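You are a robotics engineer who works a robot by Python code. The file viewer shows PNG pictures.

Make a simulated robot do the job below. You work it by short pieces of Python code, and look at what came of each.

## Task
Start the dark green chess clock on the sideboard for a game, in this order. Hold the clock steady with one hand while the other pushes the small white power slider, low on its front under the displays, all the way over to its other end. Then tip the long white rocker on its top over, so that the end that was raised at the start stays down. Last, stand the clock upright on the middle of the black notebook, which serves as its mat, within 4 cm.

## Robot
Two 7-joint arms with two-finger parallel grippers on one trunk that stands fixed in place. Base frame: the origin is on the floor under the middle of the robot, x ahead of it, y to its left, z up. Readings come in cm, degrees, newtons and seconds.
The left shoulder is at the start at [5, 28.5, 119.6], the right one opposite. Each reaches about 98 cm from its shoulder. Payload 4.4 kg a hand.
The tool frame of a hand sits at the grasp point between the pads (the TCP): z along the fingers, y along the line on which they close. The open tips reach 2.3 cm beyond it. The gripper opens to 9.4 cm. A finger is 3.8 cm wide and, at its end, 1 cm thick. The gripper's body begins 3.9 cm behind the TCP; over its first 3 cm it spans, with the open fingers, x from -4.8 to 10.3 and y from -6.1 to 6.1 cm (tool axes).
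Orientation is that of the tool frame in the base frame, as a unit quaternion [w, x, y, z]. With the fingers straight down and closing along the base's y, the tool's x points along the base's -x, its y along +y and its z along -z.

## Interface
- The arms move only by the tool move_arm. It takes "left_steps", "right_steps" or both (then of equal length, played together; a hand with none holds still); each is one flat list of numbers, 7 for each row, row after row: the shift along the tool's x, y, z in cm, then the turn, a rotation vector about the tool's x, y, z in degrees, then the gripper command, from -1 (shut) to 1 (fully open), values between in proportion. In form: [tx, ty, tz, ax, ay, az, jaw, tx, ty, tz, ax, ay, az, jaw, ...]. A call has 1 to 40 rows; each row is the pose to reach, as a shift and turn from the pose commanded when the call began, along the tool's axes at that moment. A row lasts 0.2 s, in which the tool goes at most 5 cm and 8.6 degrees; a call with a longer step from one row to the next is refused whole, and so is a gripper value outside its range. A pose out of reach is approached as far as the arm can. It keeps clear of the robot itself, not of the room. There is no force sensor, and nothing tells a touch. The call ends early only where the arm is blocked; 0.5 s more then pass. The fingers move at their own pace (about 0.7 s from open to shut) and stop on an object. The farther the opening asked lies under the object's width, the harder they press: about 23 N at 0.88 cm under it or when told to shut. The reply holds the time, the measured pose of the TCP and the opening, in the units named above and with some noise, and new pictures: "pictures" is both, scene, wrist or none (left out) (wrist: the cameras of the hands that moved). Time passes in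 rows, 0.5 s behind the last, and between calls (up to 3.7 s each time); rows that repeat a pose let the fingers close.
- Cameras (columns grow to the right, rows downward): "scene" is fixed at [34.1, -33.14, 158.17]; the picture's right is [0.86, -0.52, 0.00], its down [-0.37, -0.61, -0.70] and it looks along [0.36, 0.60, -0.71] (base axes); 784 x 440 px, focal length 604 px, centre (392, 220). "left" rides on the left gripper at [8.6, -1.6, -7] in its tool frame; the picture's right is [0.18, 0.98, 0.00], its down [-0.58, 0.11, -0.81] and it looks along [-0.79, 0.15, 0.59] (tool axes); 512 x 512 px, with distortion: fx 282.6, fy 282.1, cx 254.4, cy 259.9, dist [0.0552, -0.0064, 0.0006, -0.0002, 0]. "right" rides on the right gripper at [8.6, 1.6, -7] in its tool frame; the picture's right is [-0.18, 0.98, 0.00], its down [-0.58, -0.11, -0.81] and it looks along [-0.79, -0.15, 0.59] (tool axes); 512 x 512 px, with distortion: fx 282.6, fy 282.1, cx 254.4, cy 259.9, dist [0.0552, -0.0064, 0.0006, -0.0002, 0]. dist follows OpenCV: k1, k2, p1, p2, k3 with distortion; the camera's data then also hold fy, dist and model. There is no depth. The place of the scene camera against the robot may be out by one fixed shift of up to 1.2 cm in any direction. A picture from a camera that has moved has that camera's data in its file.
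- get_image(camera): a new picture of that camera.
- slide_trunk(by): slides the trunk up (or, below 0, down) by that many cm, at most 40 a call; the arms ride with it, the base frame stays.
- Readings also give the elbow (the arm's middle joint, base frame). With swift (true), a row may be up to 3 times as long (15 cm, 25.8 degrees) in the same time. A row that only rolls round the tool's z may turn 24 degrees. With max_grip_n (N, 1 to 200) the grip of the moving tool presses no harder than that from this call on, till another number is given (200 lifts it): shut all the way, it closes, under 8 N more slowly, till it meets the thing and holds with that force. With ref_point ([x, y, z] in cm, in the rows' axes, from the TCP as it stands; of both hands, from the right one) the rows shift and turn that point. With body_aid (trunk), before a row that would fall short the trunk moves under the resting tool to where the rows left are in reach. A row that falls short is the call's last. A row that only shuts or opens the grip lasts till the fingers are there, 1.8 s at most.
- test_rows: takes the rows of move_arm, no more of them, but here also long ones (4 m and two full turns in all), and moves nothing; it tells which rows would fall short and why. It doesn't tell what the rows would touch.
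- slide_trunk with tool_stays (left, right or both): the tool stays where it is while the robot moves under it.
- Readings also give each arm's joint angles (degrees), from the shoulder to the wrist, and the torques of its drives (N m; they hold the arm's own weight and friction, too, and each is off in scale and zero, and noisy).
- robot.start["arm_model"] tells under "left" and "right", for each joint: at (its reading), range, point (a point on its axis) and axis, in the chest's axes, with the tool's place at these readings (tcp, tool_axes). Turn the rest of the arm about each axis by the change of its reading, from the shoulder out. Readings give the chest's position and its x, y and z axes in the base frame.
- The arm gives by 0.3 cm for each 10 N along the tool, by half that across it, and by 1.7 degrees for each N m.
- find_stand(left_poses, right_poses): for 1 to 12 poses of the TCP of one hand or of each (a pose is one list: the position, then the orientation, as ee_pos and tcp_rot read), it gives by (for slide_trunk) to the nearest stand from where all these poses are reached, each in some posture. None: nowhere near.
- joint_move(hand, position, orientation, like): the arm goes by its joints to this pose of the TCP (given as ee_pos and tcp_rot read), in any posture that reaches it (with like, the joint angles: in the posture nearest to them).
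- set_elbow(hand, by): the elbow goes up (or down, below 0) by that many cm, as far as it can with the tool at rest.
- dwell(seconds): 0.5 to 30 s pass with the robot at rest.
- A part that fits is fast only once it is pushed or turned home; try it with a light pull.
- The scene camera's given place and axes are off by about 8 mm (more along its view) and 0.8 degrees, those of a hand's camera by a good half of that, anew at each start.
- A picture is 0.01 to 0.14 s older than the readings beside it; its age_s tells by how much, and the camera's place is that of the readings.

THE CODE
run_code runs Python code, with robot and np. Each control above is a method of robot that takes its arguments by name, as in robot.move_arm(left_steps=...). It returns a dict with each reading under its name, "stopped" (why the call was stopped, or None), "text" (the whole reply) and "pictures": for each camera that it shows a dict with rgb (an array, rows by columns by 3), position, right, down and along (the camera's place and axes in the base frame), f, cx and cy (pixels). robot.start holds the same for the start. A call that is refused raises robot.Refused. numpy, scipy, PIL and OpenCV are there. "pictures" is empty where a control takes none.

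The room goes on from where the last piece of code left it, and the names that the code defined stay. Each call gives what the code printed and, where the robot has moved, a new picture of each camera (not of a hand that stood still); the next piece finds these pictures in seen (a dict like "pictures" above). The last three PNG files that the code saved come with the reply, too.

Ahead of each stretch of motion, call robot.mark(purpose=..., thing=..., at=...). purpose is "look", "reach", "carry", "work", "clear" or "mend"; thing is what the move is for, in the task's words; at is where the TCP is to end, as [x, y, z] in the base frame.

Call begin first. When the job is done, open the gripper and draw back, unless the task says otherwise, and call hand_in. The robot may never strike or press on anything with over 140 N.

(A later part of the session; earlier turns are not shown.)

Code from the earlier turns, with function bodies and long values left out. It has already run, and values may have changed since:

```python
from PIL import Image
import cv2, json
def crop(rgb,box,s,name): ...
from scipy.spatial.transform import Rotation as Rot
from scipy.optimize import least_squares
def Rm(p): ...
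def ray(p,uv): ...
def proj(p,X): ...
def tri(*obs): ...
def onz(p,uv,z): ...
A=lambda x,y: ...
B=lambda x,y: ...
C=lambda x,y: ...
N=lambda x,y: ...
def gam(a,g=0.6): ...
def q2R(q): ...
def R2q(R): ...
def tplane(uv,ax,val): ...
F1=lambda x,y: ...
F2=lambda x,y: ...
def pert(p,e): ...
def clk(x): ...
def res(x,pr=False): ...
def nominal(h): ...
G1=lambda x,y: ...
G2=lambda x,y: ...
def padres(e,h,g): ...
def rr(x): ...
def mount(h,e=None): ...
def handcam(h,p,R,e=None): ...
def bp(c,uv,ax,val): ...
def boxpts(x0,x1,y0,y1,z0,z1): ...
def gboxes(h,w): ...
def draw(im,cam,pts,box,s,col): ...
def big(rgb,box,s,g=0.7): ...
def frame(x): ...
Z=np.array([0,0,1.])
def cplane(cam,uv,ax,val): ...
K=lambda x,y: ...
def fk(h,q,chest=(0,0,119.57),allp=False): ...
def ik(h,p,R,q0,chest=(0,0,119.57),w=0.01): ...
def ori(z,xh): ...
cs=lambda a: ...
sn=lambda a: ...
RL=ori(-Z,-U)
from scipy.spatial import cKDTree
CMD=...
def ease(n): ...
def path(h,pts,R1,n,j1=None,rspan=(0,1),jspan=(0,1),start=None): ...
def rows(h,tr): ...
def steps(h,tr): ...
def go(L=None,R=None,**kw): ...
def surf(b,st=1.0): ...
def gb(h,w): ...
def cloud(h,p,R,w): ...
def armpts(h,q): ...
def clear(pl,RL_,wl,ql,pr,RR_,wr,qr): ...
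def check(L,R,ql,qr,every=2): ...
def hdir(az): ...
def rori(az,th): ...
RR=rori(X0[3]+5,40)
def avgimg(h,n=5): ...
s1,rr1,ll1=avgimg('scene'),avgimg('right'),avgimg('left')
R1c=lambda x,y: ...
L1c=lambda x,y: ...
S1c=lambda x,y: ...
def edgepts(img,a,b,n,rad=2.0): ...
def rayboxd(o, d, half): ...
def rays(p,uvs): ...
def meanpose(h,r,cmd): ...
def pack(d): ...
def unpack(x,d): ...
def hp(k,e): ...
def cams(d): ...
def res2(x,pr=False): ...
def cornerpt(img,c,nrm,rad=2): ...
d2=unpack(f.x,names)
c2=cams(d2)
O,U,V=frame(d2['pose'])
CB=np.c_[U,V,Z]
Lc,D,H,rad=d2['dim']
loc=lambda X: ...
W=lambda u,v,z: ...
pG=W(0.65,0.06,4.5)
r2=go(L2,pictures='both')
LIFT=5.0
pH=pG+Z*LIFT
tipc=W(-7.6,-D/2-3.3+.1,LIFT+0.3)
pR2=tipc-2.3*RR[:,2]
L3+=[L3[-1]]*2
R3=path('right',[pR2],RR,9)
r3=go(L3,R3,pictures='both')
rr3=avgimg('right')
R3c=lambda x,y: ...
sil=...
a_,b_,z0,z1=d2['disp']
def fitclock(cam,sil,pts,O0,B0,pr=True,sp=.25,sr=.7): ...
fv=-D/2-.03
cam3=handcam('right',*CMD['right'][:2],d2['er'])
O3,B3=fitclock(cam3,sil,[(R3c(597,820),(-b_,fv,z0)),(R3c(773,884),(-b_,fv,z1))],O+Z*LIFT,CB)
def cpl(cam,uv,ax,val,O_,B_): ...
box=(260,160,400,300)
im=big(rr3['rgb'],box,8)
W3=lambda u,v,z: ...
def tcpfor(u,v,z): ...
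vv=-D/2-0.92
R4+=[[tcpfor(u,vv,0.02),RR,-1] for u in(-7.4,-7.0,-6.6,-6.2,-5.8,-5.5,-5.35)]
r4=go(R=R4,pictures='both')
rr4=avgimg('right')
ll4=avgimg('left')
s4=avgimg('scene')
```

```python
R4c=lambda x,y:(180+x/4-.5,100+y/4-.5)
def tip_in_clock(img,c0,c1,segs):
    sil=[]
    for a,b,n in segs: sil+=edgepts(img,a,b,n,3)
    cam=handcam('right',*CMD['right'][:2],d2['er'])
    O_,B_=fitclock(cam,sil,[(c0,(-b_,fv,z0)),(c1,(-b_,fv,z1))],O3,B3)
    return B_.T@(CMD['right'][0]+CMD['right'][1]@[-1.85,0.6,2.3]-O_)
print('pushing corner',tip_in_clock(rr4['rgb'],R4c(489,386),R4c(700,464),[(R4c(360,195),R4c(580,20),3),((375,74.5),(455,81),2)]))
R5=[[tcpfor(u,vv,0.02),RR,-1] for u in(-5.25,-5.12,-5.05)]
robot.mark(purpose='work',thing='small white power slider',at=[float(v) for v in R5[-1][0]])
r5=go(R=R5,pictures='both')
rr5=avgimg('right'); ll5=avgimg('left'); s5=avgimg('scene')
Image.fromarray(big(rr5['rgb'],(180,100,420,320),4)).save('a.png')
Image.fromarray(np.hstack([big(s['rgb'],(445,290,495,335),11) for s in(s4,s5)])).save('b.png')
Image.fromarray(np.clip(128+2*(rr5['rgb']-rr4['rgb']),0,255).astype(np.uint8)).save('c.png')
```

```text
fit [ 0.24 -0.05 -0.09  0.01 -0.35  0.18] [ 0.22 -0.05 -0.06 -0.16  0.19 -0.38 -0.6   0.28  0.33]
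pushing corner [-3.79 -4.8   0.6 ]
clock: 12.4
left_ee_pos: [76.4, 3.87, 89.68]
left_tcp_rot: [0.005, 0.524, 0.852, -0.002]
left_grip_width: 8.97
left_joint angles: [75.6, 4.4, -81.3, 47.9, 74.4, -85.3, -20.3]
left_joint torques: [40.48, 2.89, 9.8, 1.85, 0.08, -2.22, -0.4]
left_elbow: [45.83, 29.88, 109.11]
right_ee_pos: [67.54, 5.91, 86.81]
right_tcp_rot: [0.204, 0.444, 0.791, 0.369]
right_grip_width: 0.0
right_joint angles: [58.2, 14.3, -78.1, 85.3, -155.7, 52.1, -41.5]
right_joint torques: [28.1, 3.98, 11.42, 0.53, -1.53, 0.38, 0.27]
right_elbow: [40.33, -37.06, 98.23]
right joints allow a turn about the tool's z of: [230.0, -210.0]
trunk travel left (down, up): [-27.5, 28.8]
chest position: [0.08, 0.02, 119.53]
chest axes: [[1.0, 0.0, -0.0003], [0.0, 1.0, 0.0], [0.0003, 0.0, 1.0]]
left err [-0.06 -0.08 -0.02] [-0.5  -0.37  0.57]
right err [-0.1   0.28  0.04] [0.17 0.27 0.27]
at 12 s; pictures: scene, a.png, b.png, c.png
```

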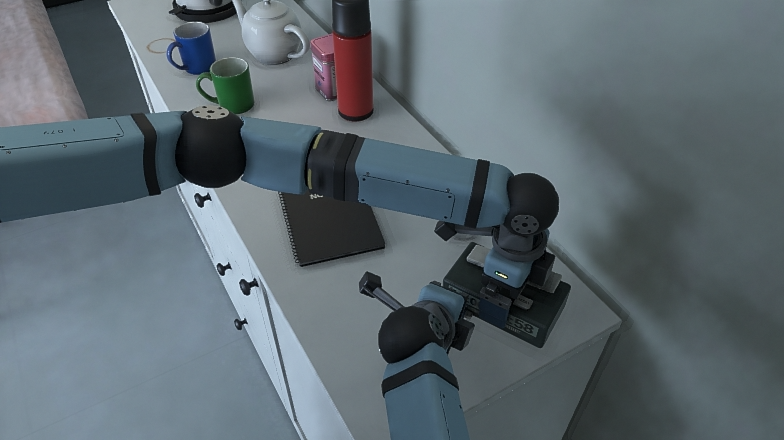

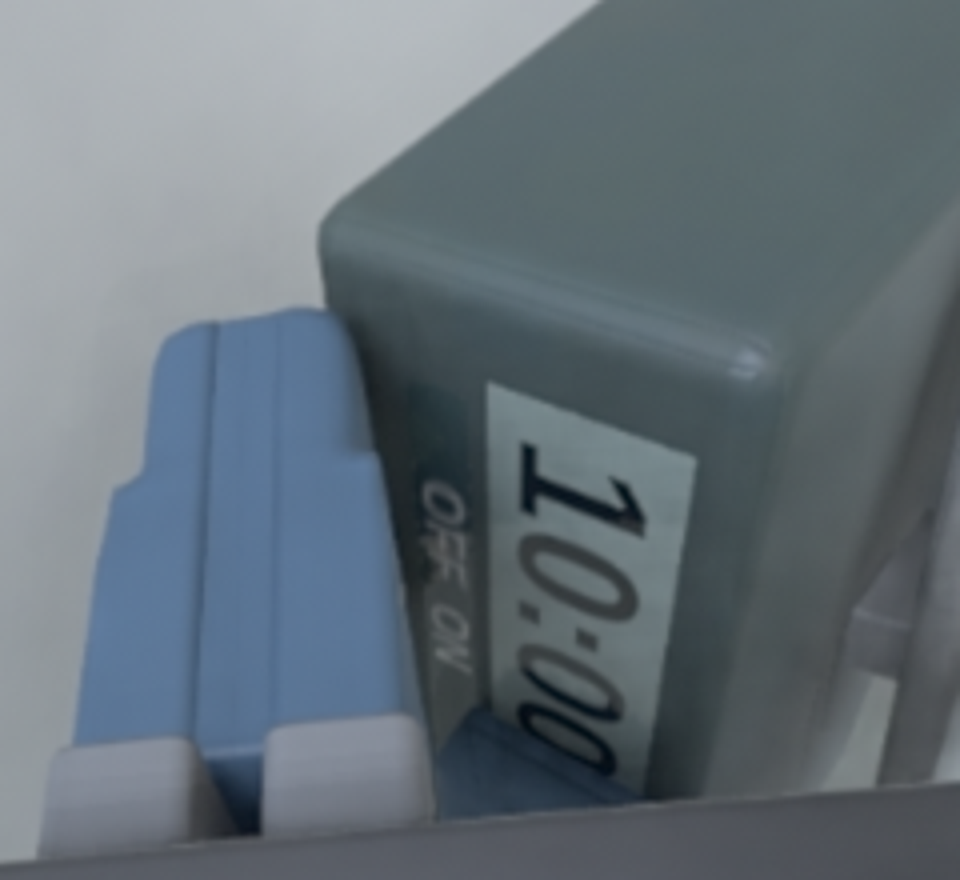

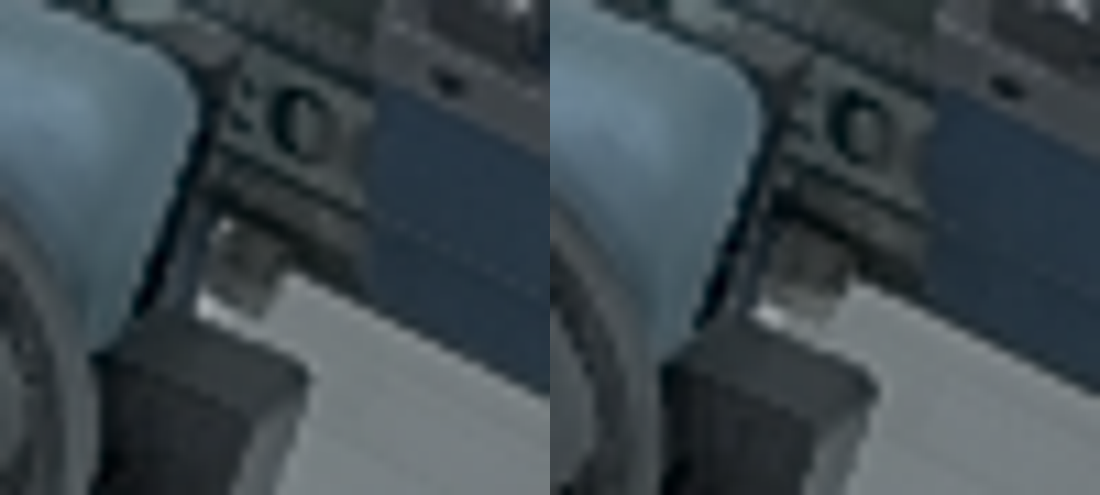

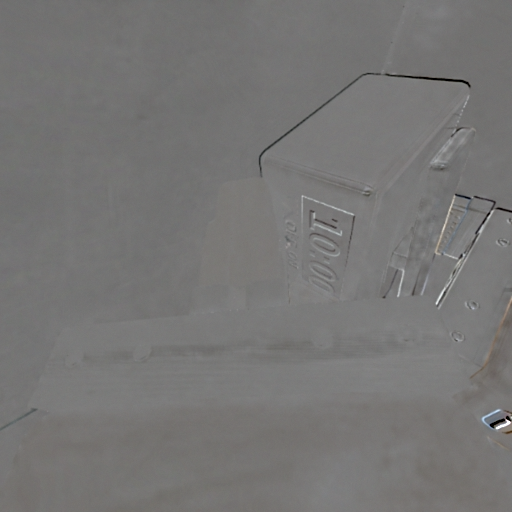

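```python
def jac(h,q,X):
    P0,R0=fk(h,q); xl=R0.T@(X-P0); J=[]
    for i in range(7):
        qq=np.array(q,float); qq[i]+=.01; P,R=fk(h,qq); J.append((P+R@xl-X)/100/np.radians(.01))
    return np.array(J)
kn=W3(-3.8,-D/2-.6,.7)
for h in('left','right'):
    J=jac(h,r5[h+'_joint angles'],kn); print(h,'per N along U',J@U)
    for a,b in((r3,r4),(r4,r5)):
        dt=np.array(b[h+'_joint torques'])-np.array(a[h+'_joint torques']); w=np.array([1,1,1,1.5,4,4,4])
        F=np.linalg.lstsq(J*w[:,None],dt*w,rcond=None)[0]; print('  dtau',dt,'F(u,v,z) by arm',CB.T@F,'res',dt-J@F)
print('pushing corner',tip_in_clock(rr5['rgb'],R4c(487,381),R4c(697,459),[(R4c(360,192),R4c(578,19),3),((375,73.5),(455,80),2)]))
Image.fromarray(np.hstack([big(s['rgb'],(490,300,550,350),9) for s in(s4,s5)])).save('b.png')
```

```text
left per N along U [ 0.15 -0.54  0.18  0.17  0.07  0.19  0.05]
  dtau [-1.07  1.72 -0.79 -0.71 -0.16 -0.8   0.  ] F(u,v,z) by arm [-3.97 -0.78 -0.4 ] res [ 0.02 -0.06  0.05 -0.23 -0.   -0.03  0.16]
  dtau [-0.67  1.02 -0.48 -0.05 -0.04 -0.94 -0.24] F(u,v,z) by arm [-4.1  -1.6   0.74] res [-0.06 -0.34  0.07  0.09 -0.06 -0.02 -0.11]
right per N along U [ 0.15  0.78  0.16 -0.43 -0.09  0.14  0.01]
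  dtau [-0.15  3.14  0.78 -2.5  -0.08  0.4  -0.15] F(u,v,z) by arm [ 3.27  2.7  -2.19] res [-0.02  0.36  0.66 -0.07  0.2  -0.07 -0.17]
  dtau [ 1.66  1.69  1.17 -1.22 -0.6   0.27  0.07] F(u,v,z) by arm [2.97 1.61 1.22] res [-0.06 -0.32 -0.18  0.01 -0.1   0.06  0.08]
fit [ 0.53 -0.02 -0.09  0.13 -0.6   0.19] [ 0.17 -0.06 -0.13 -0.41  0.49 -0.42 -0.31  0.39  0.17]
pushing corner [-3.78 -4.83  0.62]
at 12 s; pictures: b.png
```

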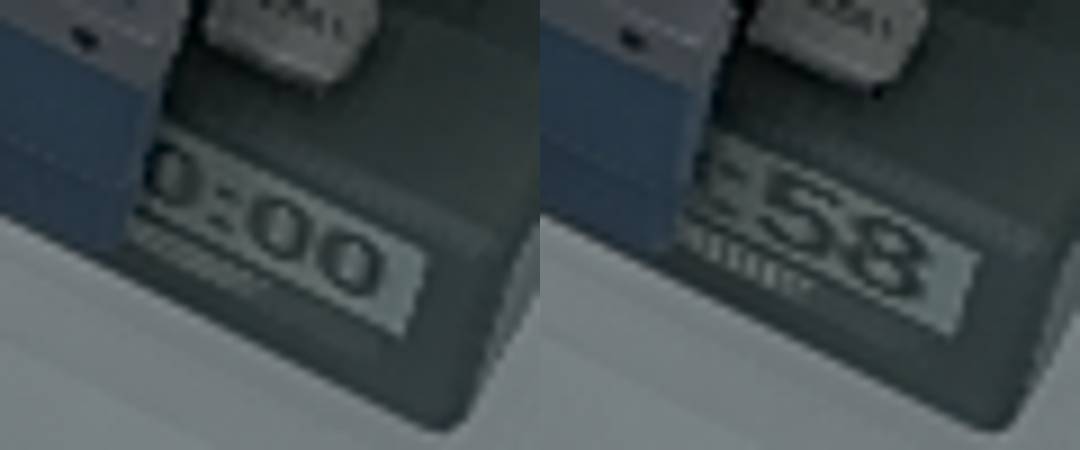

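```python
pl,Rl=hp('l1',d2['l1'])
def tl(uv,ax,val):
    o,d=ray(c2['s'],uv); o=Rl.T@(o-pl); d=Rl.T@d; return o+d*(val-o[ax])/d[ax]
print('box',[tl(S1c(*q),0,-4.8) for q in[(1165,450),(1183,372),(1235,298),(1218,380)]],'rail',[tl(S1c(*q),1,-4.7) for q in[(1032,515),(1045,465),(860,435),(1000,523),(975,668)]])
def gb(h,w):
    s=1 if h=='right' else -1
    return gboxes(h,w)[:4]+[(-2.6,2.6,-4.8,4.8,-9.5,-3.9),(-4.85,-2.5,-2.6,2.6,-10,-5.7),(-4.2,4.2,-4.2,4.2,-14,-9.5),(7,10.5,1.6*s-1.7,1.6*s+1.7,-9.5,-5.5),(3,9,1.6*s-1.2,1.6*s+1.2,-12.5,-7.5),(-5,5,-5,5,-21,-13)]
im=big(s1['rgb'],(420,190,590,350),6)
for b in gb('left',9.4): draw(im,c2['s'],boxpts(*b)@Rl.T+pl,(420,190),6,(255,255,0))
Image.fromarray(im).save('a.png')
def sdf(P,boxes):
    o=[]
    for b in boxes:
        b=np.array(b).reshape(3,2); q=np.abs(P-b.mean(1))-(b[:,1]-b[:,0])/2; o.append(np.linalg.norm(np.maximum(q,0),axis=1)+np.minimum(q.max(1),0))
    return np.min(o,0)
RC=np.vstack([surf(b,.4) for b in gb('right',0)])
gL=B3.T@(CMD['left'][0]-O3); RLc=B3.T@CMD['left'][1]; print('left TCP in clock',gL)
def relori(psi,th):
    d=np.array([-sn(psi),cs(psi),0]); return ori(d*cs(th)-Z*sn(th),np.cross(Z,d))
for psi in(35,45,55,65):
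    for th in(25,32,40):
        Rr=relori(psi,th); o=[]
        for zc in(8.4,7.4,6.2):
            p=np.array([5.6,0.9,zc])-Rr@[1.85,-.9,2.25]; P=RC@Rr.T+p
            o+=[sdf((P-gL)@RLc,gb('left',9)).min(),sdf(P,[(2.3,4.6,-3.3,-1.5,5,5.8)]).min()]
        print(psi,th,np.array(o))
```

```text
box [array([-4.8 , -1.95, -5.42]), array([-4.8 , -2.53, -9.1 ]), array([-4.8 ,  1.19, -8.38]), array([-4.8 ,  2.24, -4.07])] rail [array([-2.55, -4.7 , -4.05]), array([-2.56, -4.7 , -6.13]), array([ 2.43, -4.7 , -3.94]), array([-1.78, -4.7 , -3.16]), array([-2.04, -4.7 ,  3.23])]
left TCP in clock [ 0.53 -0.    4.41]
35 25 [-0.04  3.57  0.61  2.89  1.15  2.31]
35 32 [-0.14  3.56  0.42  2.93  0.88  2.36]
35 40 [-0.1   3.56  0.17  2.95  0.24  2.42]
45 25 [-0.09  3.57  0.63  2.95  1.21  2.46]
45 32 [-0.14  3.56  0.48  2.95  0.99  2.48]
45 40 [-0.16  3.56  0.18  2.95  0.46  2.5 ]
55 25 [-0.13  3.56  0.64  2.95  1.27  2.54]
55 32 [-0.14  3.56  0.5   2.95  1.03  2.55]
55 40 [-0.21  3.56  0.18  2.95  0.67  2.56]
65 25 [-0.16  3.56  0.64  2.95  1.32  2.57]
65 32 [-0.14  3.56  0.52  2.95  1.06  2.57]
65 40 [-0.24  3.56  0.19  2.95  0.76  2.57]
at 12 s; pictures: a.png
```

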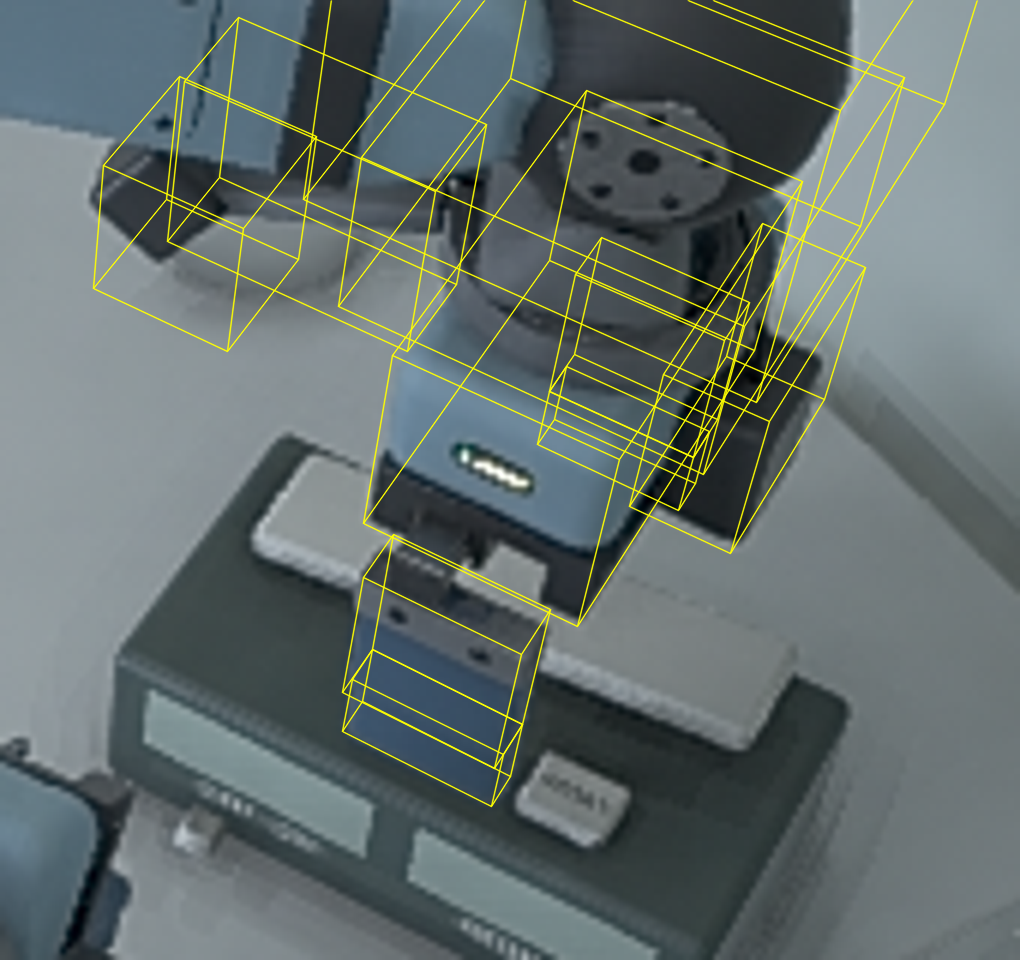

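```python
def gb(h,w):
    s=1 if h=='right' else -1
    return gboxes(h,w)[:4]+[(-2.6,2.6,-4.8,4.8,-9.5,-3.9),(-4.85,-2.5,-2.2,2.2,-9.3,-5.4),(-4.2,4.2,-4.2,4.2,-14,-9.5),(7,10.5,1.6*s-1.7,1.6*s+1.7,-9.5,-5.5),(3,9,1.6*s-1.2,1.6*s+1.2,-12.5,-7.5),(-5,5,-5,5,-21,-13)]
RC=np.vstack([surf(b,.4) for b in gb('right',0)])
CLK=[(-8,8,-4.5,4.5,0,5.25),(2.3,4.6,-3.3,-1.5,5,5.8),(-6.5,6.5,0.1,3.35,5.3,7.4)]
def clockpose(pl,Rl): B=Rl@RLc.T; return pl-B@gL,B
def check2(L,R,ql,qr,every=1):
    for i,(l,r) in enumerate(zip(L,R)):
        ql,e1=ik('left',l[0],l[1],ql); qr,e2=ik('right',r[0],r[1],qr)
        P=RC@r[1].T+r[0]; O_,B_=clockpose(l[0],l[1]); fa=armpts('left',ql); fb=armpts('right',qr)
        if i%every==0 or i==len(L)-1: print(i,np.array([sdf((P-l[0])@l[1],gb('left',9)).min(),sdf((P-O_)@B_,CLK).min(),cKDTree(P).query(fa)[0].min()-5.5,cKDTree(fa).query(fb)[0].min()-11,P[:,2].min()-O[2]]),'tip',B_.T@(r[0]+2.3*r[1][:,2]-O_),np.round(ql),np.round(qr),round(e1+e2,1))
    return ql,qr
RL2=ori(-Z,hdir(3+90)); pL2=np.array([72.,11.,CMD['left'][0][2]])
O6,B6=clockpose(pL2,RL2)
RR2=B6@relori(55,26); CORN=np.array([1.85,-.9,2.25])
def rk(u,v,z): return O6+B6@np.array([u,v,z])-RR2@CORN
pHov=rk(7.2,-0.1,8.5)
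n=13
L6=[CMD['left']]*2+path('left',[pL2],RL2,n-1); L6+=[L6[-1]]*2
back=[[tcpfor(-5.5,vv-.25,0.05),RR,-1],[tcpfor(-5.9,vv-1.6,0.5),RR,-1]]
R6=back+path('right',[np.array([62.0,3.0,91.0]),np.array([65.5,0.2,94.5]),pHov],RR2,n+1,start=back[-1])
print(pHov,steps('left',L6),steps('right',R6))
check2(L6,R6,np.array(r5['left_joint angles']),np.array(r5['right_joint angles']))
print(robot.test_rows(left_steps=rows('left',L6),right_steps=rows('right',R6))['text'])
```

```text
[72.97  1.97 95.58] (np.float64(0.9485419475885946), np.float64(2.6436602980487045)) (np.float64(2.0811938993608465), np.float64(2.9769643787908233))
0 [1.79 0.35 6.82 7.89 4.35] tip [-5.5  -5.65  0.05] [ 76.   4. -81.  47.  74. -86. -21.] [  58.   14.  -78.   86. -157.   52.  -41.] 0.0
1 [2.89 1.7  7.44 8.61 4.8 ] tip [-5.9 -7.   0.5] [ 76.   4. -81.  47.  74. -86. -21.] [  57.   15.  -78.   89. -157.   54.  -40.] 0.0
2 [2.73 2.28 7.95 9.19 5.14] tip [-5.56 -7.63  0.85] [ 76.   5. -82.  48.  75. -86. -22.] [  57.   16.  -78.   90. -157.   54.  -40.] 0.0
3 [ 2.83  3.22  8.34 10.19  5.72] tip [-4.93 -8.65  1.45] [ 76.   6. -82.  49.  75. -86. -23.] [  57.   17.  -78.   93. -157.   54.  -40.] 0.0
4 [ 3.2   4.34  8.71 11.49  6.5 ] tip [-3.94 -9.86  2.26] [ 75.   7. -82.  51.  75. -86. -24.] [  57.   19.  -78.   95. -157.   53.  -41.] 0.0
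5 [ 3.88  5.33  9.02 12.91  7.47] tip [ -2.5  -10.97   3.25] [ 75.   8. -82.  54.  75. -86. -25.] [  57.   21.  -78.   98. -156.   52.  -42.] 0.0
6 [ 4.31  5.76  9.27 14.16  8.62] tip [ -0.52 -11.52   4.42] [ 75.  10. -82.  56.  75. -86. -27.] [  58.   23.  -78.  100. -155.   50.  -44.] 0.0
7 [ 3.9   5.36  9.28 14.96  9.9 ] tip [  1.97 -11.09   5.72] [ 75.  11. -82.  58.  75. -86. -29.] [  59.   25.  -78.  101. -151.   46.  -46.] 0.0
8 [ 3.77  4.47  8.91 15.13 11.16] tip [ 4.56 -9.68  6.99] [ 75.  13. -82.  60.  75. -86. -31.] [  62.   27.  -79.  100. -147.   42.  -50.] 0.0
9 [ 3.51  3.09  8.18 14.78 12.18] tip [ 6.7  -7.62  8.03] [ 75.  14. -82.  62.  75. -86. -33.] [  64.   28.  -80.   98. -142.   37.  -55.] 0.0
10 [ 3.52  2.82  7.38 14.27 12.67] tip [ 8.03 -5.36  8.69] [ 75.  16. -83.  64.  75. -86. -35.] [  66.   28.  -81.   95. -136.   33.  -60.] 0.0
11 [ 2.57  2.93  6.57 13.69 12.87] tip [ 8.64 -3.17  9.04] [ 75.  17. -83.  65.  75. -86. -37.] [  69.   27.  -84.   91. -130.   28.  -65.] 0.0
12 [ 1.82  3.08  5.89 13.09 12.9 ] tip [ 8.74 -1.27  9.2 ] [ 75.  18. -83.  66.  75. -86. -38.] [  71.   26.  -86.   88. -123.   24.  -71.] 0.0
13 [ 1.66  2.24  5.33 12.53 12.85] tip [8.54 0.21 9.26] [ 74.  18. -83.  67.  76. -86. -38.] [  73.   25.  -88.   85. -116.   20.  -77.] 0.0
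14 [ 1.3   1.54  4.84 12.01 12.79] tip [8.14 1.12 9.28] [ 74.  18. -83.  67.  76. -86. -38.] [  74.   24.  -90.   82. -109.   18.  -84.] 0.0
15 [ 1.08  1.22  4.57 11.71 12.74] tip [7.9  1.67 9.29] [ 74.  18. -83.  67.  76. -86. -38.] [  75.   23.  -91.   81. -104.   17.  -89.] 0.0
every row is in reach
at 12 s; pictures: scene
```

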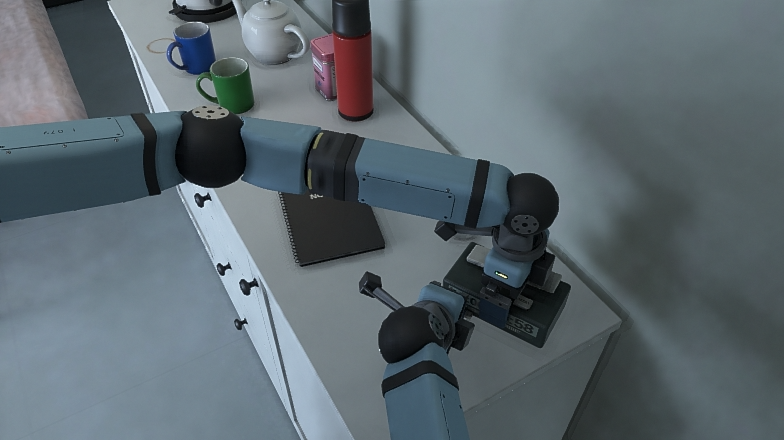

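```python
robot.mark(purpose='reach',thing='long white rocker',at=[float(v) for v in pHov])
r6=go(L6,R6,pictures='both')
rr6=avgimg('right'); ll6=avgimg('left'); s6=avgimg('scene')
Image.fromarray(big(rr6['rgb'],(150,40,450,320),4)).save('a.png')
Image.fromarray(big(s6['rgb'],(360,220,560,370),6)).save('b.png')
```

```text
clock: 16.0
left_ee_pos: [72.02, 11.02, 89.75]
left_tcp_rot: [0.001, 0.689, 0.725, 0.0]
left_grip_width: 8.97
left_joint angles: [74.5, 18.1, -82.8, 67.1, 75.4, -86.3, -38.5]
left_joint torques: [39.98, 1.33, 11.85, 2.29, 0.24, -0.39, -0.07]
left_elbow: [44.05, 39.57, 108.9]
right_ee_pos: [73.05, 2.05, 95.56]
right_tcp_rot: [0.146, 0.229, 0.816, 0.511]
right_grip_width: 0.0
right_joint angles: [76.7, 22.9, -93.7, 80.3, -102.3, 15.2, -88.6]
right_joint torques: [29.76, 1.59, 10.45, 0.31, -0.46, -0.78, 0.34]
right_elbow: [43.3, -42.96, 110.51]
left joints allow a turn about the tool's z of: [130.0, -250.0]
right joints allow a turn about the tool's z of: [300.0, -160.0]
trunk travel left (down, up): [-27.5, 28.8]
chest position: [0.12, 0.06, 119.54]
chest axes: [[1.0, 0.0, -0.0003], [0.0, 1.0, 0.0], [0.0003, 0.0, 1.0]]
left err [0.02 0.02 0.05] [-0.08 -0.08 -0.08]
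right err [ 0.08  0.08 -0.02] [-0.07 -0.02  0.25]
at 16 s; pictures: scene, right, left, a.png, b.png
```

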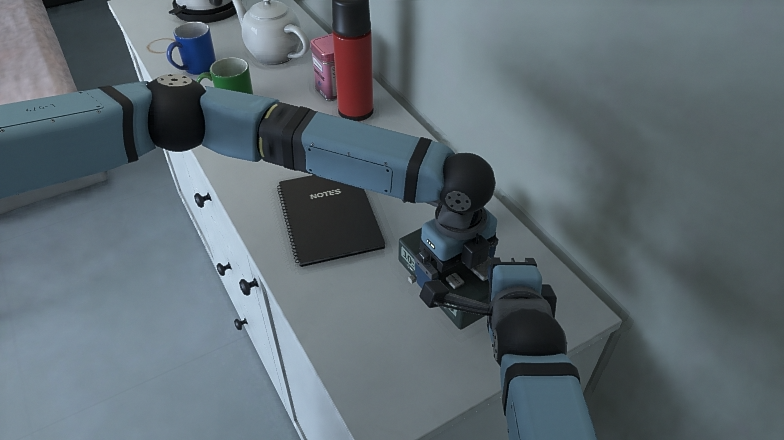

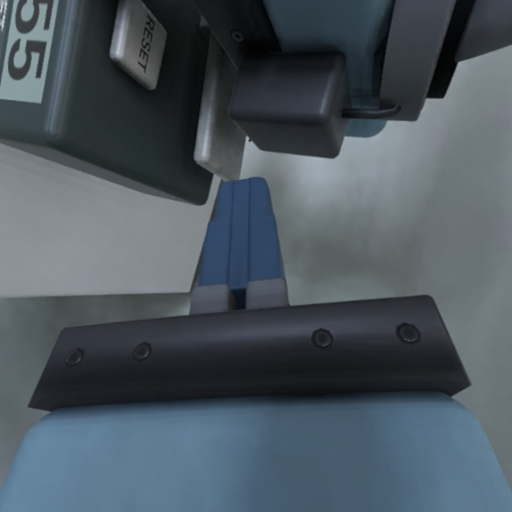

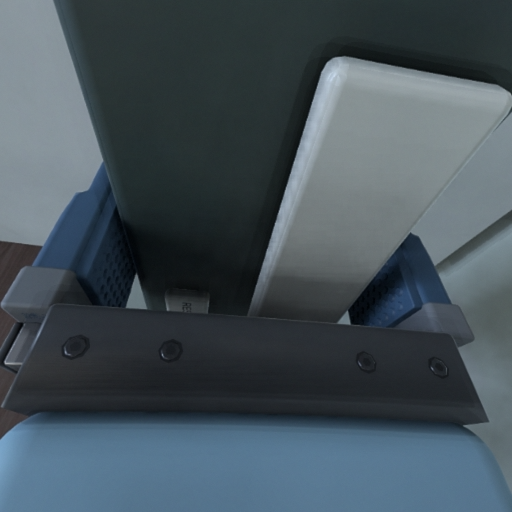

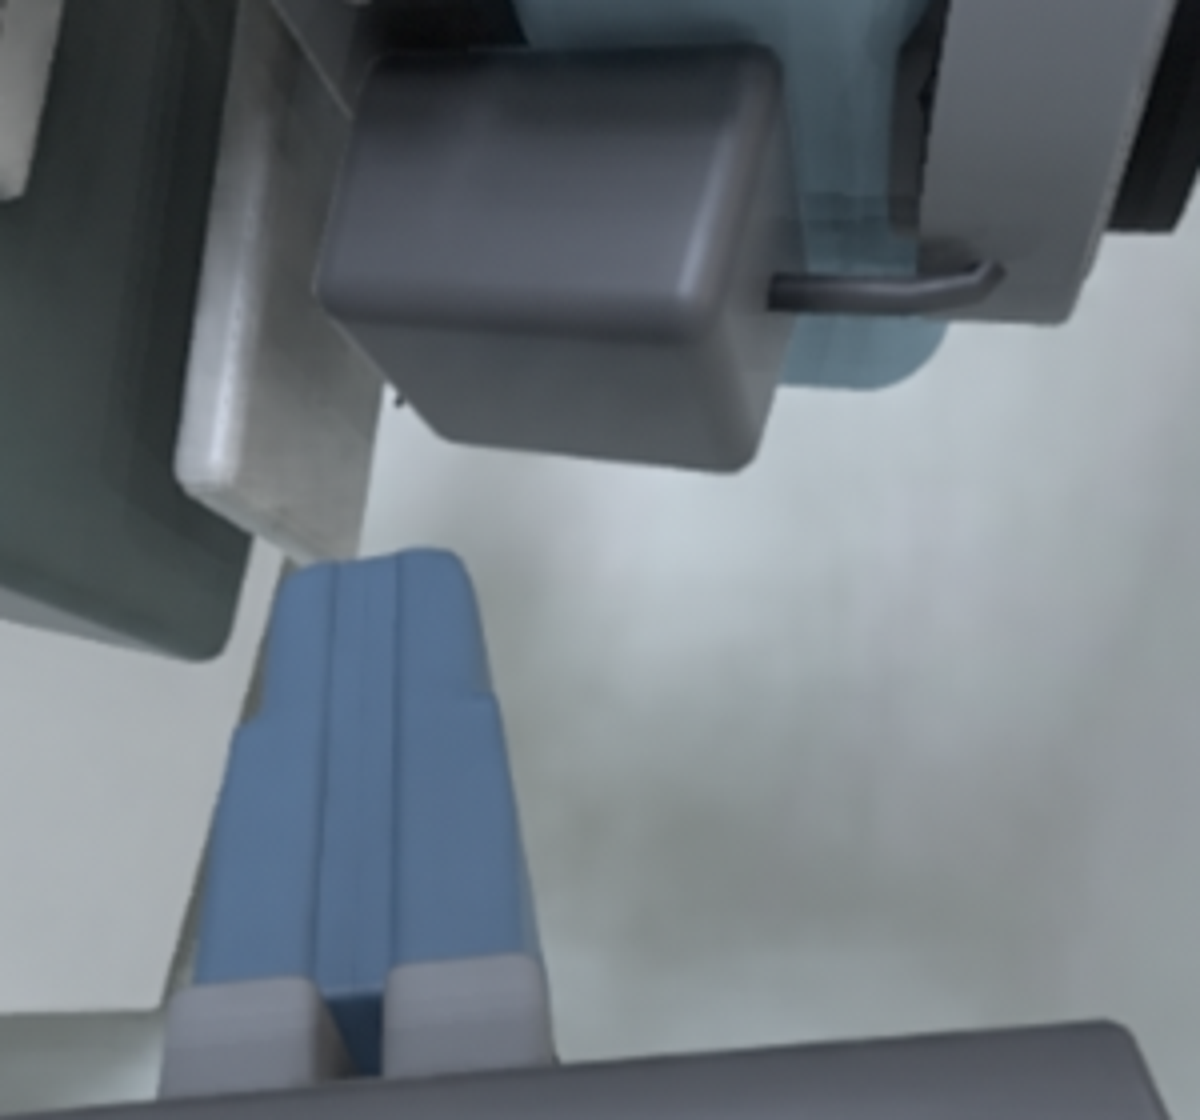

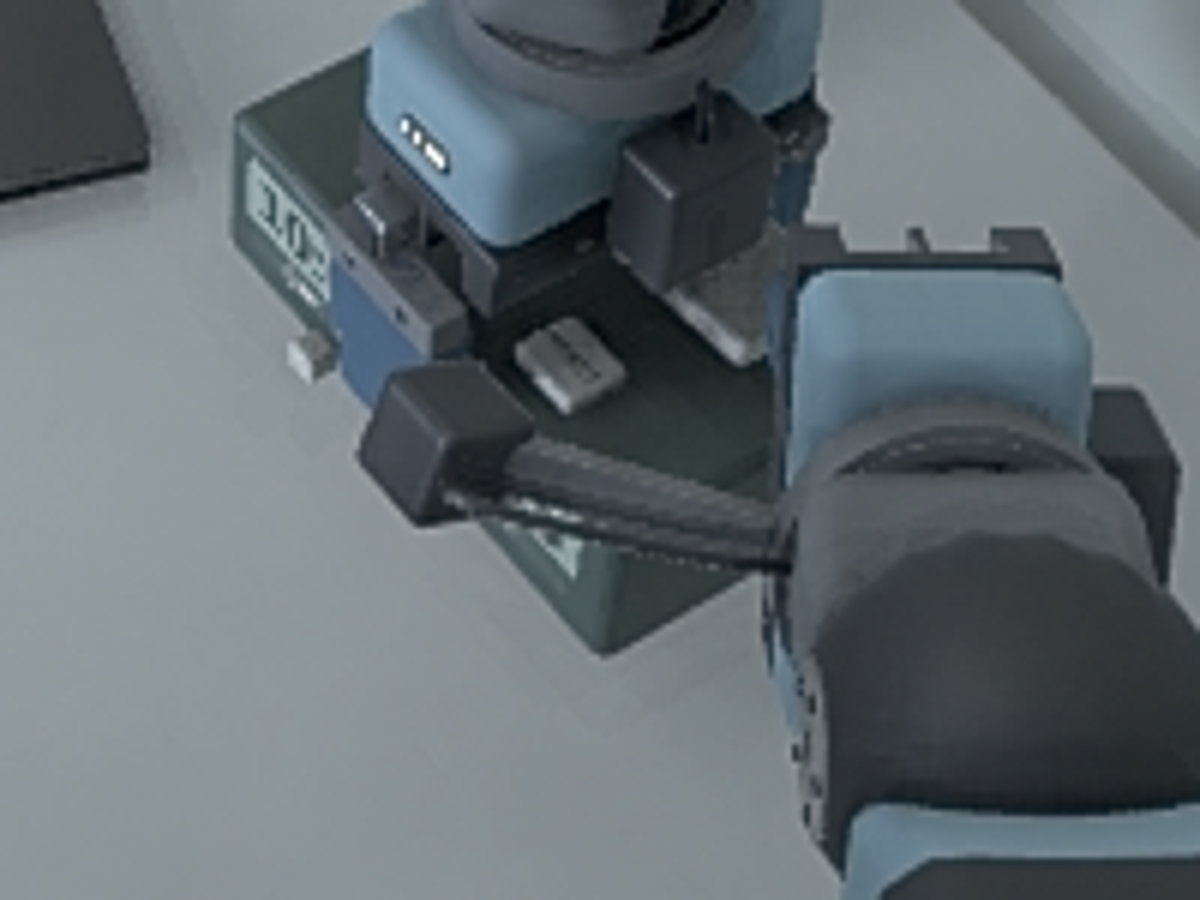

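```python
cam6=handcam('right',*CMD['right'][:2],d2['er'])
sil=edgepts(rr6['rgb'],(15,148),(180,200),4,4)+edgepts(rr6['rgb'],(208.5,195),(211,180),2,3)
O7,B7=fitclock(cam6,sil,[((42,103),(b_,fv,z1)),((143,45),d2['reset'])][:1],O6,B6)
box=(0,0,400,260); im=big(rr6['rgb'],box,3)
Rk=Rot.from_rotvec([0,-np.radians(5.5),0]).as_matrix()
draw(im,cam6,(boxpts(-6.5,6.5,.1,3.35,-.6,0)@Rk.T+[0,0,6.75])@B7.T+O7,box,3,(255,255,0))
draw(im,cam6,boxpts(2.35,4.55,-3.2,-1.6,5.23,5.76)@B7.T+O7,box,3,(255,255,0))
draw(im,cam6,boxpts(-4.8,-2.5,-2,2,-9,-5.5)@RL2.T+pL2,box,3,(0,255,255))
Image.fromarray(im).save('a.png')
R6c=lambda x,y:(150+x/4-.5,40+y/4-.5)
print('rocker end',[cpl(cam6,R6c(*q),1,.1,O7,B7) for q in[(175,478),(225,488)]], cpl(cam6,R6c(357,562),1,3.35,O7,B7))
print('box low corner',cpl(cam6,R6c(315,300),0,5.33,O7,B7),cpl(cam6,R6c(447,442),0,5.33,O7,B7))
print('corner now',B7.T@(CMD['right'][0]+RR2@CORN-O7))
S6c=lambda x,y:(360+x/6-.5,220+y/6-.5)
box=(390,240,450,300); im=big(s6['rgb'],box,14)
draw(im,c2['s'],boxpts(-3.8,-2.8,-D/2-1,-D/2,.35,1.05)@B6.T+O6,box,14,(255,255,0)); draw(im,c2['s'],boxpts(-Lc/2,Lc/2,-D/2,D/2,0,H)@B6.T+O6,box,14,(255,0,0)); Image.fromarray(im).save('b.png')
```

```text
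fit [-0.05  0.03 -0.05 -0.49 -0.23 -0.76] [ 0.25  0.12 -0.32  0.4  -0.1  -0.14 -0.19  0.25]
rocker end [array([6.46, 0.1 , 6.83]), array([6.49, 0.1 , 7.49])] [6.29 3.35 7.41]
box low corner [ 5.33 -1.66  9.25] [5.33 1.28 9.31]
corner now [ 7.29 -0.11  8.52]
at 16 s; pictures: a.png, b.png
```

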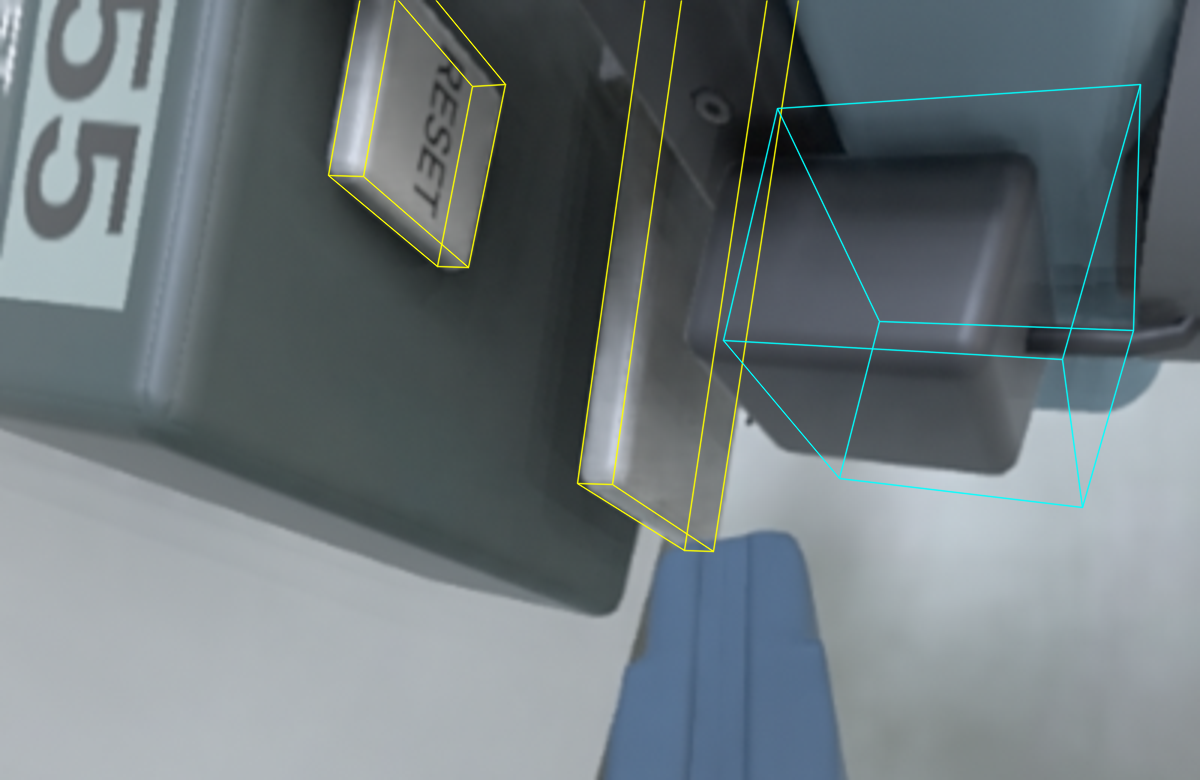

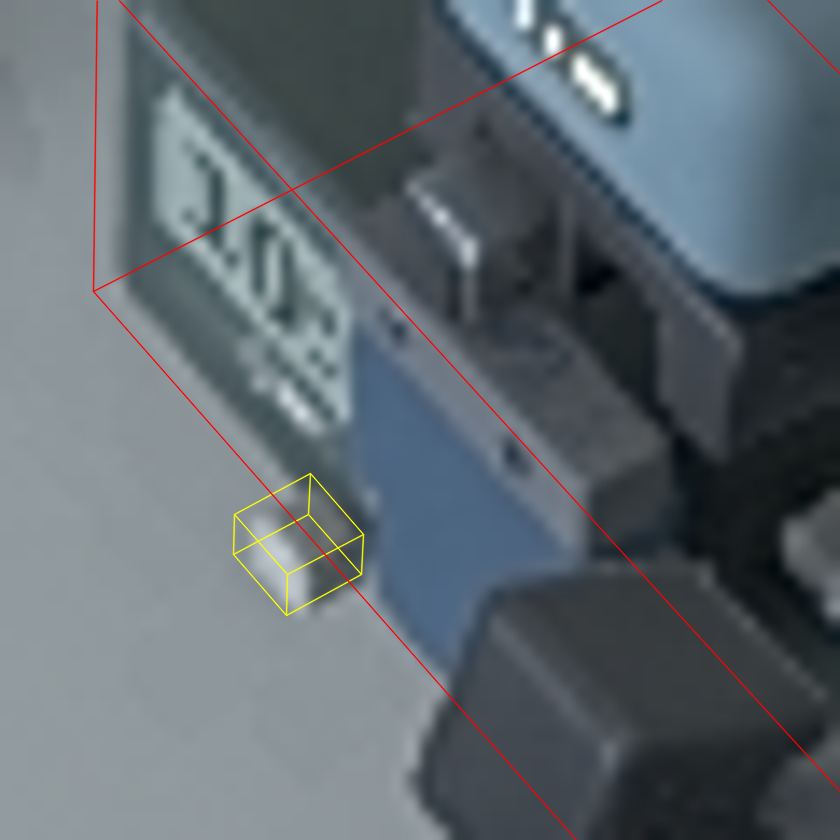

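```python
def rk(u,v,z): return O7+B7@np.array([u,v,z])-RR2@CORN
R7=[[rk(*c),RR2,-1] for c in[(7.0,0.4,8.35),(6.45,1.2,8.05),(5.95,1.65,7.65),(5.75,1.72,7.25),(5.62,1.72,6.85),(5.55,1.72,6.45),(5.5,1.72,6.15),(5.5,1.72,5.98)]]
for p,R_,j in R7: print(round(sdf((RC@R_.T+p-pL2)@RL2,[(-4.8,-2.5,-1.7,1.7,-8.5,-4.8),(-2.6,2.6,-4.8,4.8,-9.5,-3.9)]).min(),2),end=' ')
robot.mark(purpose='work',thing='long white rocker',at=[float(v) for v in R7[-1][0]])
r7=go(R=R7,pictures='both')
rr7=avgimg('right'); ll7=avgimg('left'); s7=avgimg('scene')
Image.fromarray(big(rr7['rgb'],(100,40,400,320),4)).save('a.png')
Image.fromarray(np.hstack([gam(ll6['rgb']),gam(ll7['rgb'])])).save('b.png')
J=jac('left',r7['left_joint angles'],O7+B7@[5.6,1.7,6.2]); dt=np.array(r7['left_joint torques'])-np.array(r6['left_joint torques']); print(dt,J@Z,np.linalg.lstsq(J*w[:,None],dt*w,rcond=None)[0])
```

```text
0.85 0.31 0.25 0.26 0.36 0.7 0.7 0.75 clock: 17.7
left_ee_pos: [72.06, 10.94, 89.52]
left_tcp_rot: [-0.002, 0.688, 0.725, 0.0]
left_grip_width: 8.97
left_joint angles: [74.4, 18.0, -82.9, 66.9, 75.4, -86.5, -38.5]
left_joint torques: [43.26, 2.26, 13.25, 3.16, 0.37, -0.48, -0.06]
left_elbow: [43.94, 39.48, 109.21]
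right_ee_pos: [74.81, 3.86, 93.13]
right_tcp_rot: [0.146, 0.23, 0.815, 0.511]
right_grip_width: 0.0
right_joint angles: [75.0, 18.8, -93.7, 73.7, -95.0, 13.8, -97.2]
right_joint torques: [28.01, 1.88, 9.9, -0.15, -0.32, -0.25, 0.13]
right_elbow: [43.93, -39.99, 108.82]
right joints allow a turn about the tool's z of: [310.0, -70.0]
trunk travel left (down, up): [-27.5, 28.8]
chest position: [0.13, 0.06, 119.54]
chest axes: [[1.0, 0.0, -0.0004], [0.0, 1.0, 0.0], [0.0004, 0.0, 1.0]]
left err [ 0.06 -0.06 -0.18] [ 0.16  0.17 -0.  ]
right err [0.1  0.04 0.11] [0.   0.02 0.13]
[ 3.28  0.93  1.4   0.87  0.13 -0.09  0.01] [ 0.69 -0.06  0.42  0.11  0.02  0.05  0.  ] [-2.11  1.94  5.43]
at 18 s; pictures: scene, right, a.png, b.png
```

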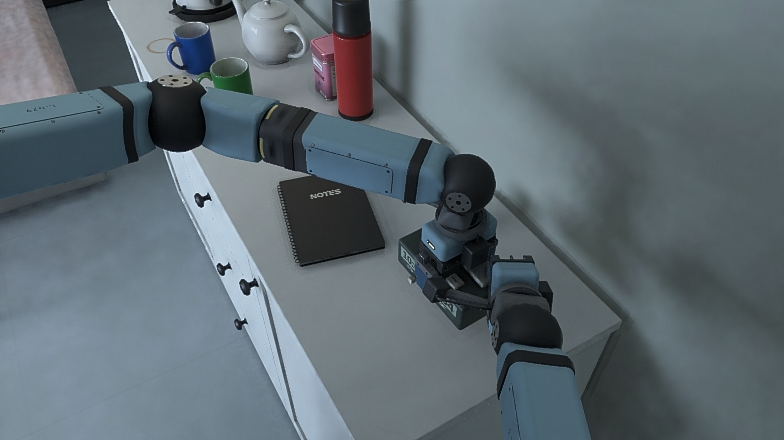

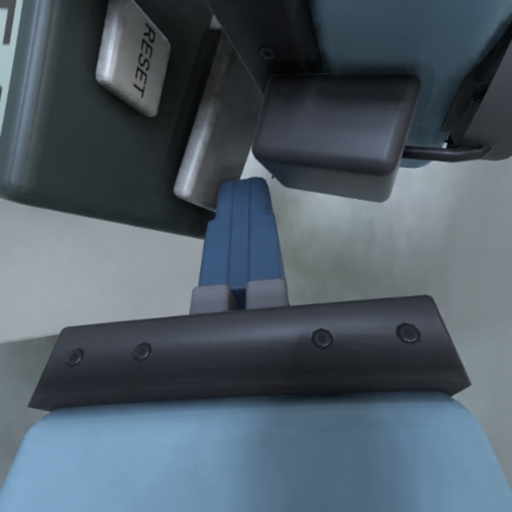

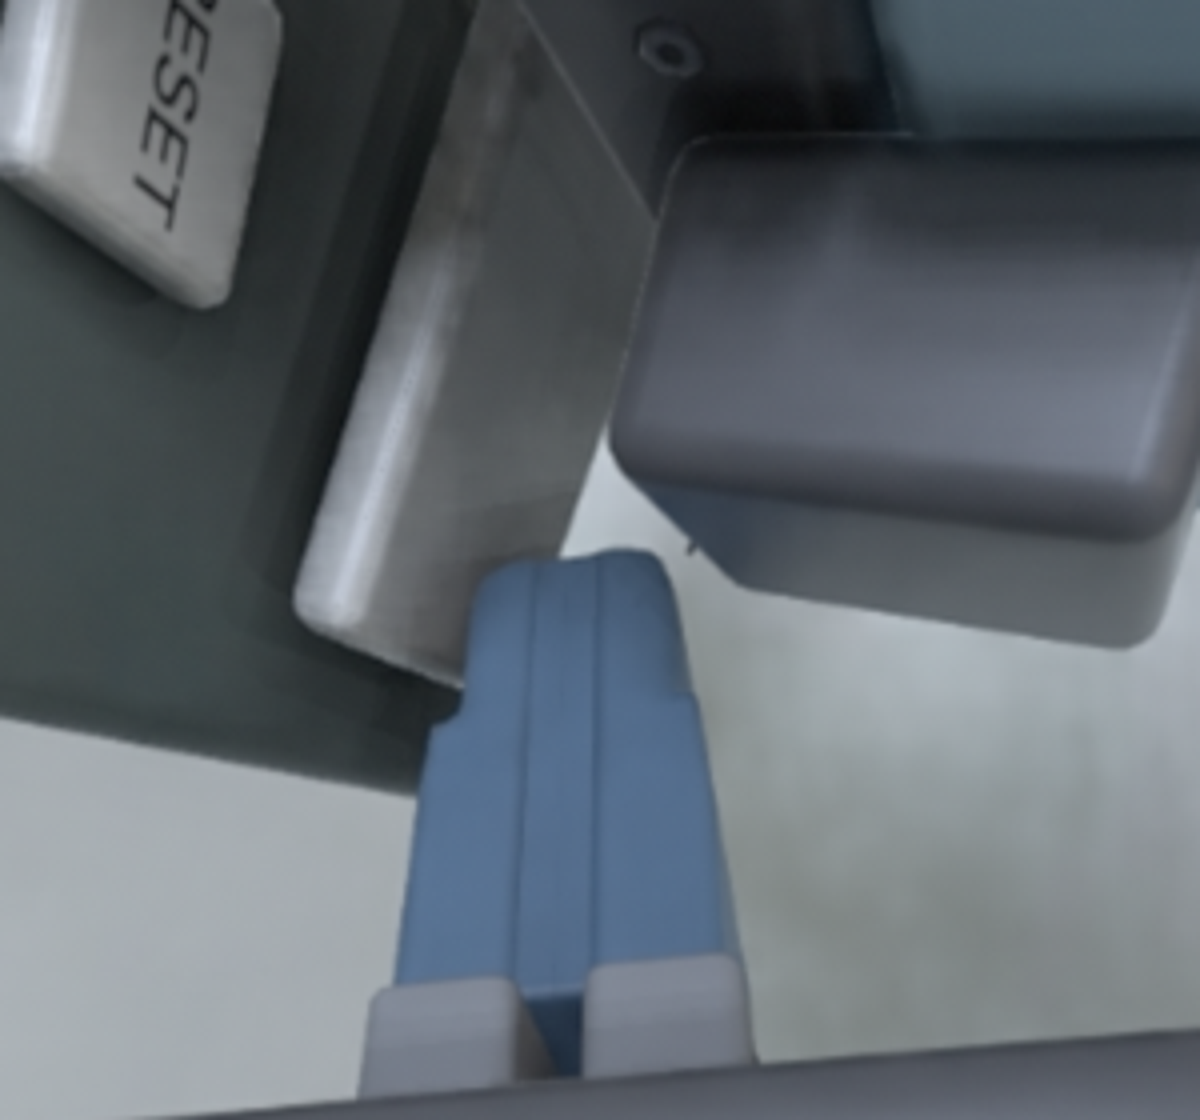

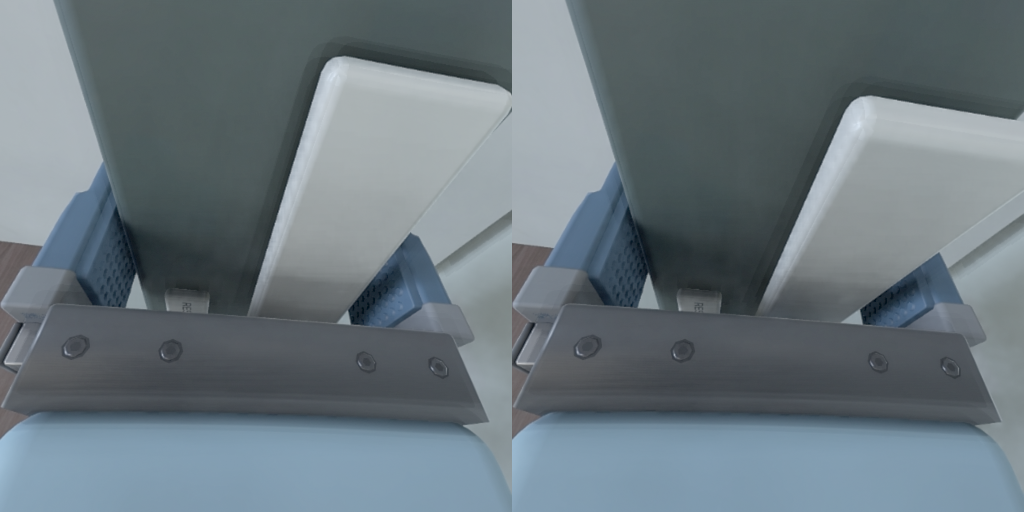

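```python
camL=handcam('left',gL,RLc,d2['el'])
def fitrocker(img,segs,fix=None):
    pts=[]
    for a,b,n in segs: pts+=edgepts(img,a,b,n,4)
    return pts
pa=fitrocker(ll6['rgb'],[((318,85),(252,300),5),((350,58),(490,82),4),((500,122),(360,295),5)])
pb=fitrocker(ll7['rgb'],[((332,120),(252,300),5),((375,98),(500,117),4),((500,205),(375,300),5)])
def rr_(x):
    t0,t1,hl,v0,v1,zp=x; out=[]
    for t,pts in((t0,pa),(t1,pb)):
        Rk=Rot.from_rotvec([0,-np.radians(t),0]).as_matrix(); o,dd=rays(camL,pts)
        c=np.array([0,0,zp])+Rk@[0,(v0+v1)/2,0.1]
        s,tt=rayboxd((o-c)@Rk,dd@Rk,np.array([hl,(v1-v0)/2,.32])-.2); out.append((s-.2)/tt*282/.7)
    return np.r_[np.concatenate(out),(hl-6.5)/.1,(v0-.1)/.1,(v1-3.35)/.1,(zp-6.35)/.1]
f=least_squares(rr_,[5.5,-5.5,6.5,.1,3.35,6.35],loss='soft_l1'); print(f.x,f.fun)
cam7=handcam('right',*CMD['right'][:2],d2['er'])
R7c=lambda x,y:(100+x/4-.5,40+y/4-.5)
sil=edgepts(rr7['rgb'],(20,202),(195,237),5,4)
O8,B8=fitclock(cam7,sil,[((12,45),(b_-0,fv,z1))][:0]+[(R7c(205,305),(4.5,-1.65,5.6))],O7-Z*.25,B7)
print('right end now',[cpl(cam7,R7c(*q),1,.1,O8,B8) for q in[(292,608),(355,630)]])
```

```text
[ 6.98 -5.45  6.61 -0.02  3.28  6.53] [-1.87 -1.18 -0.7  -0.09  0.72 -0.2  -0.24 -0.2  -0.39  0.57 -1.3  -1.77 -0.86 -1.51 -0.12  0.32  0.87  1.41  1.7   0.26  0.21  0.3   0.24 -1.71
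  3.97  3.4   6.38  4.24  1.14 -1.24 -0.74  1.79]
fit [ 0.01  0.13 -0.22 -0.06  0.22  0.25] [ 0.13 -0.12 -0.09 -0.12 -0.02  0.05 -0.18]
right end now [array([6.4 , 0.1 , 5.52]), array([6.48, 0.1 , 6.27])]
at 18 s; pictures: none, as the robot has not moved
```

```python
def rr2_(x):
    t0,t1,hl,v0,v1,zp,r_=x; out=[]
    for t,pts in((t0,pa),(t1,pb[:9])):
        Rk=Rot.from_rotvec([0,-np.radians(t),0]).as_matrix(); o,dd=rays(camL,pts)
        c=np.array([0,0,zp])+Rk@[0,(v0+v1)/2,0.0]
        s,tt=rayboxd((o-c)@Rk,dd@Rk,np.array([hl,(v1-v0)/2,.32])-r_); out.append((s-r_)/tt*282/.7)
    return np.r_[np.concatenate(out),(hl-6.5)/.1,(v0-.1)/.1,(v1-3.35)/.1,(zp-6.45)/.1,(r_-.2)/.05,(t0-5.6)/.3]
f=least_squares(rr2_,[5.5,-5.5,6.5,.1,3.35,6.45,.2],loss='soft_l1'); print(f.x,f.fun)
ims=[]
for t,p,pts in((f.x[0],ll6,pa),(f.x[1],ll7,pb)):
    box=(230,30,512,330); im=big(p['rgb'],box,2); Rk=Rot.from_rotvec([0,-np.radians(t),0]).as_matrix()
    for q in pts: cv2.circle(im,(int((q[0]+.5-230)*2),int((q[1]+.5-30)*2)),2,(255,0,0),-1)
    draw(im,camL,boxpts(-f.x[2],0,f.x[3],f.x[4],-.32,.32)@Rk.T+[0,0,f.x[5]],box,2,(255,255,0)); ims.append(im)
Image.fromarray(np.hstack(ims)).save('a.png')
```

```text
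[ 5.75 -6.54  6.57  0.02  3.37  6.4   0.2 ] [-0.51 -0.2  -0.2  -0.15  0.11  0.24  0.18  0.2  -0.02  0.14 -1.08 -0.77  1.03  1.34  0.23  0.22  0.26  0.26  0.04 -0.14 -0.17 -0.06 -0.09  0.74
 -0.77  0.22 -0.5  -0.08  0.51]
at 18 s; pictures: a.png
```

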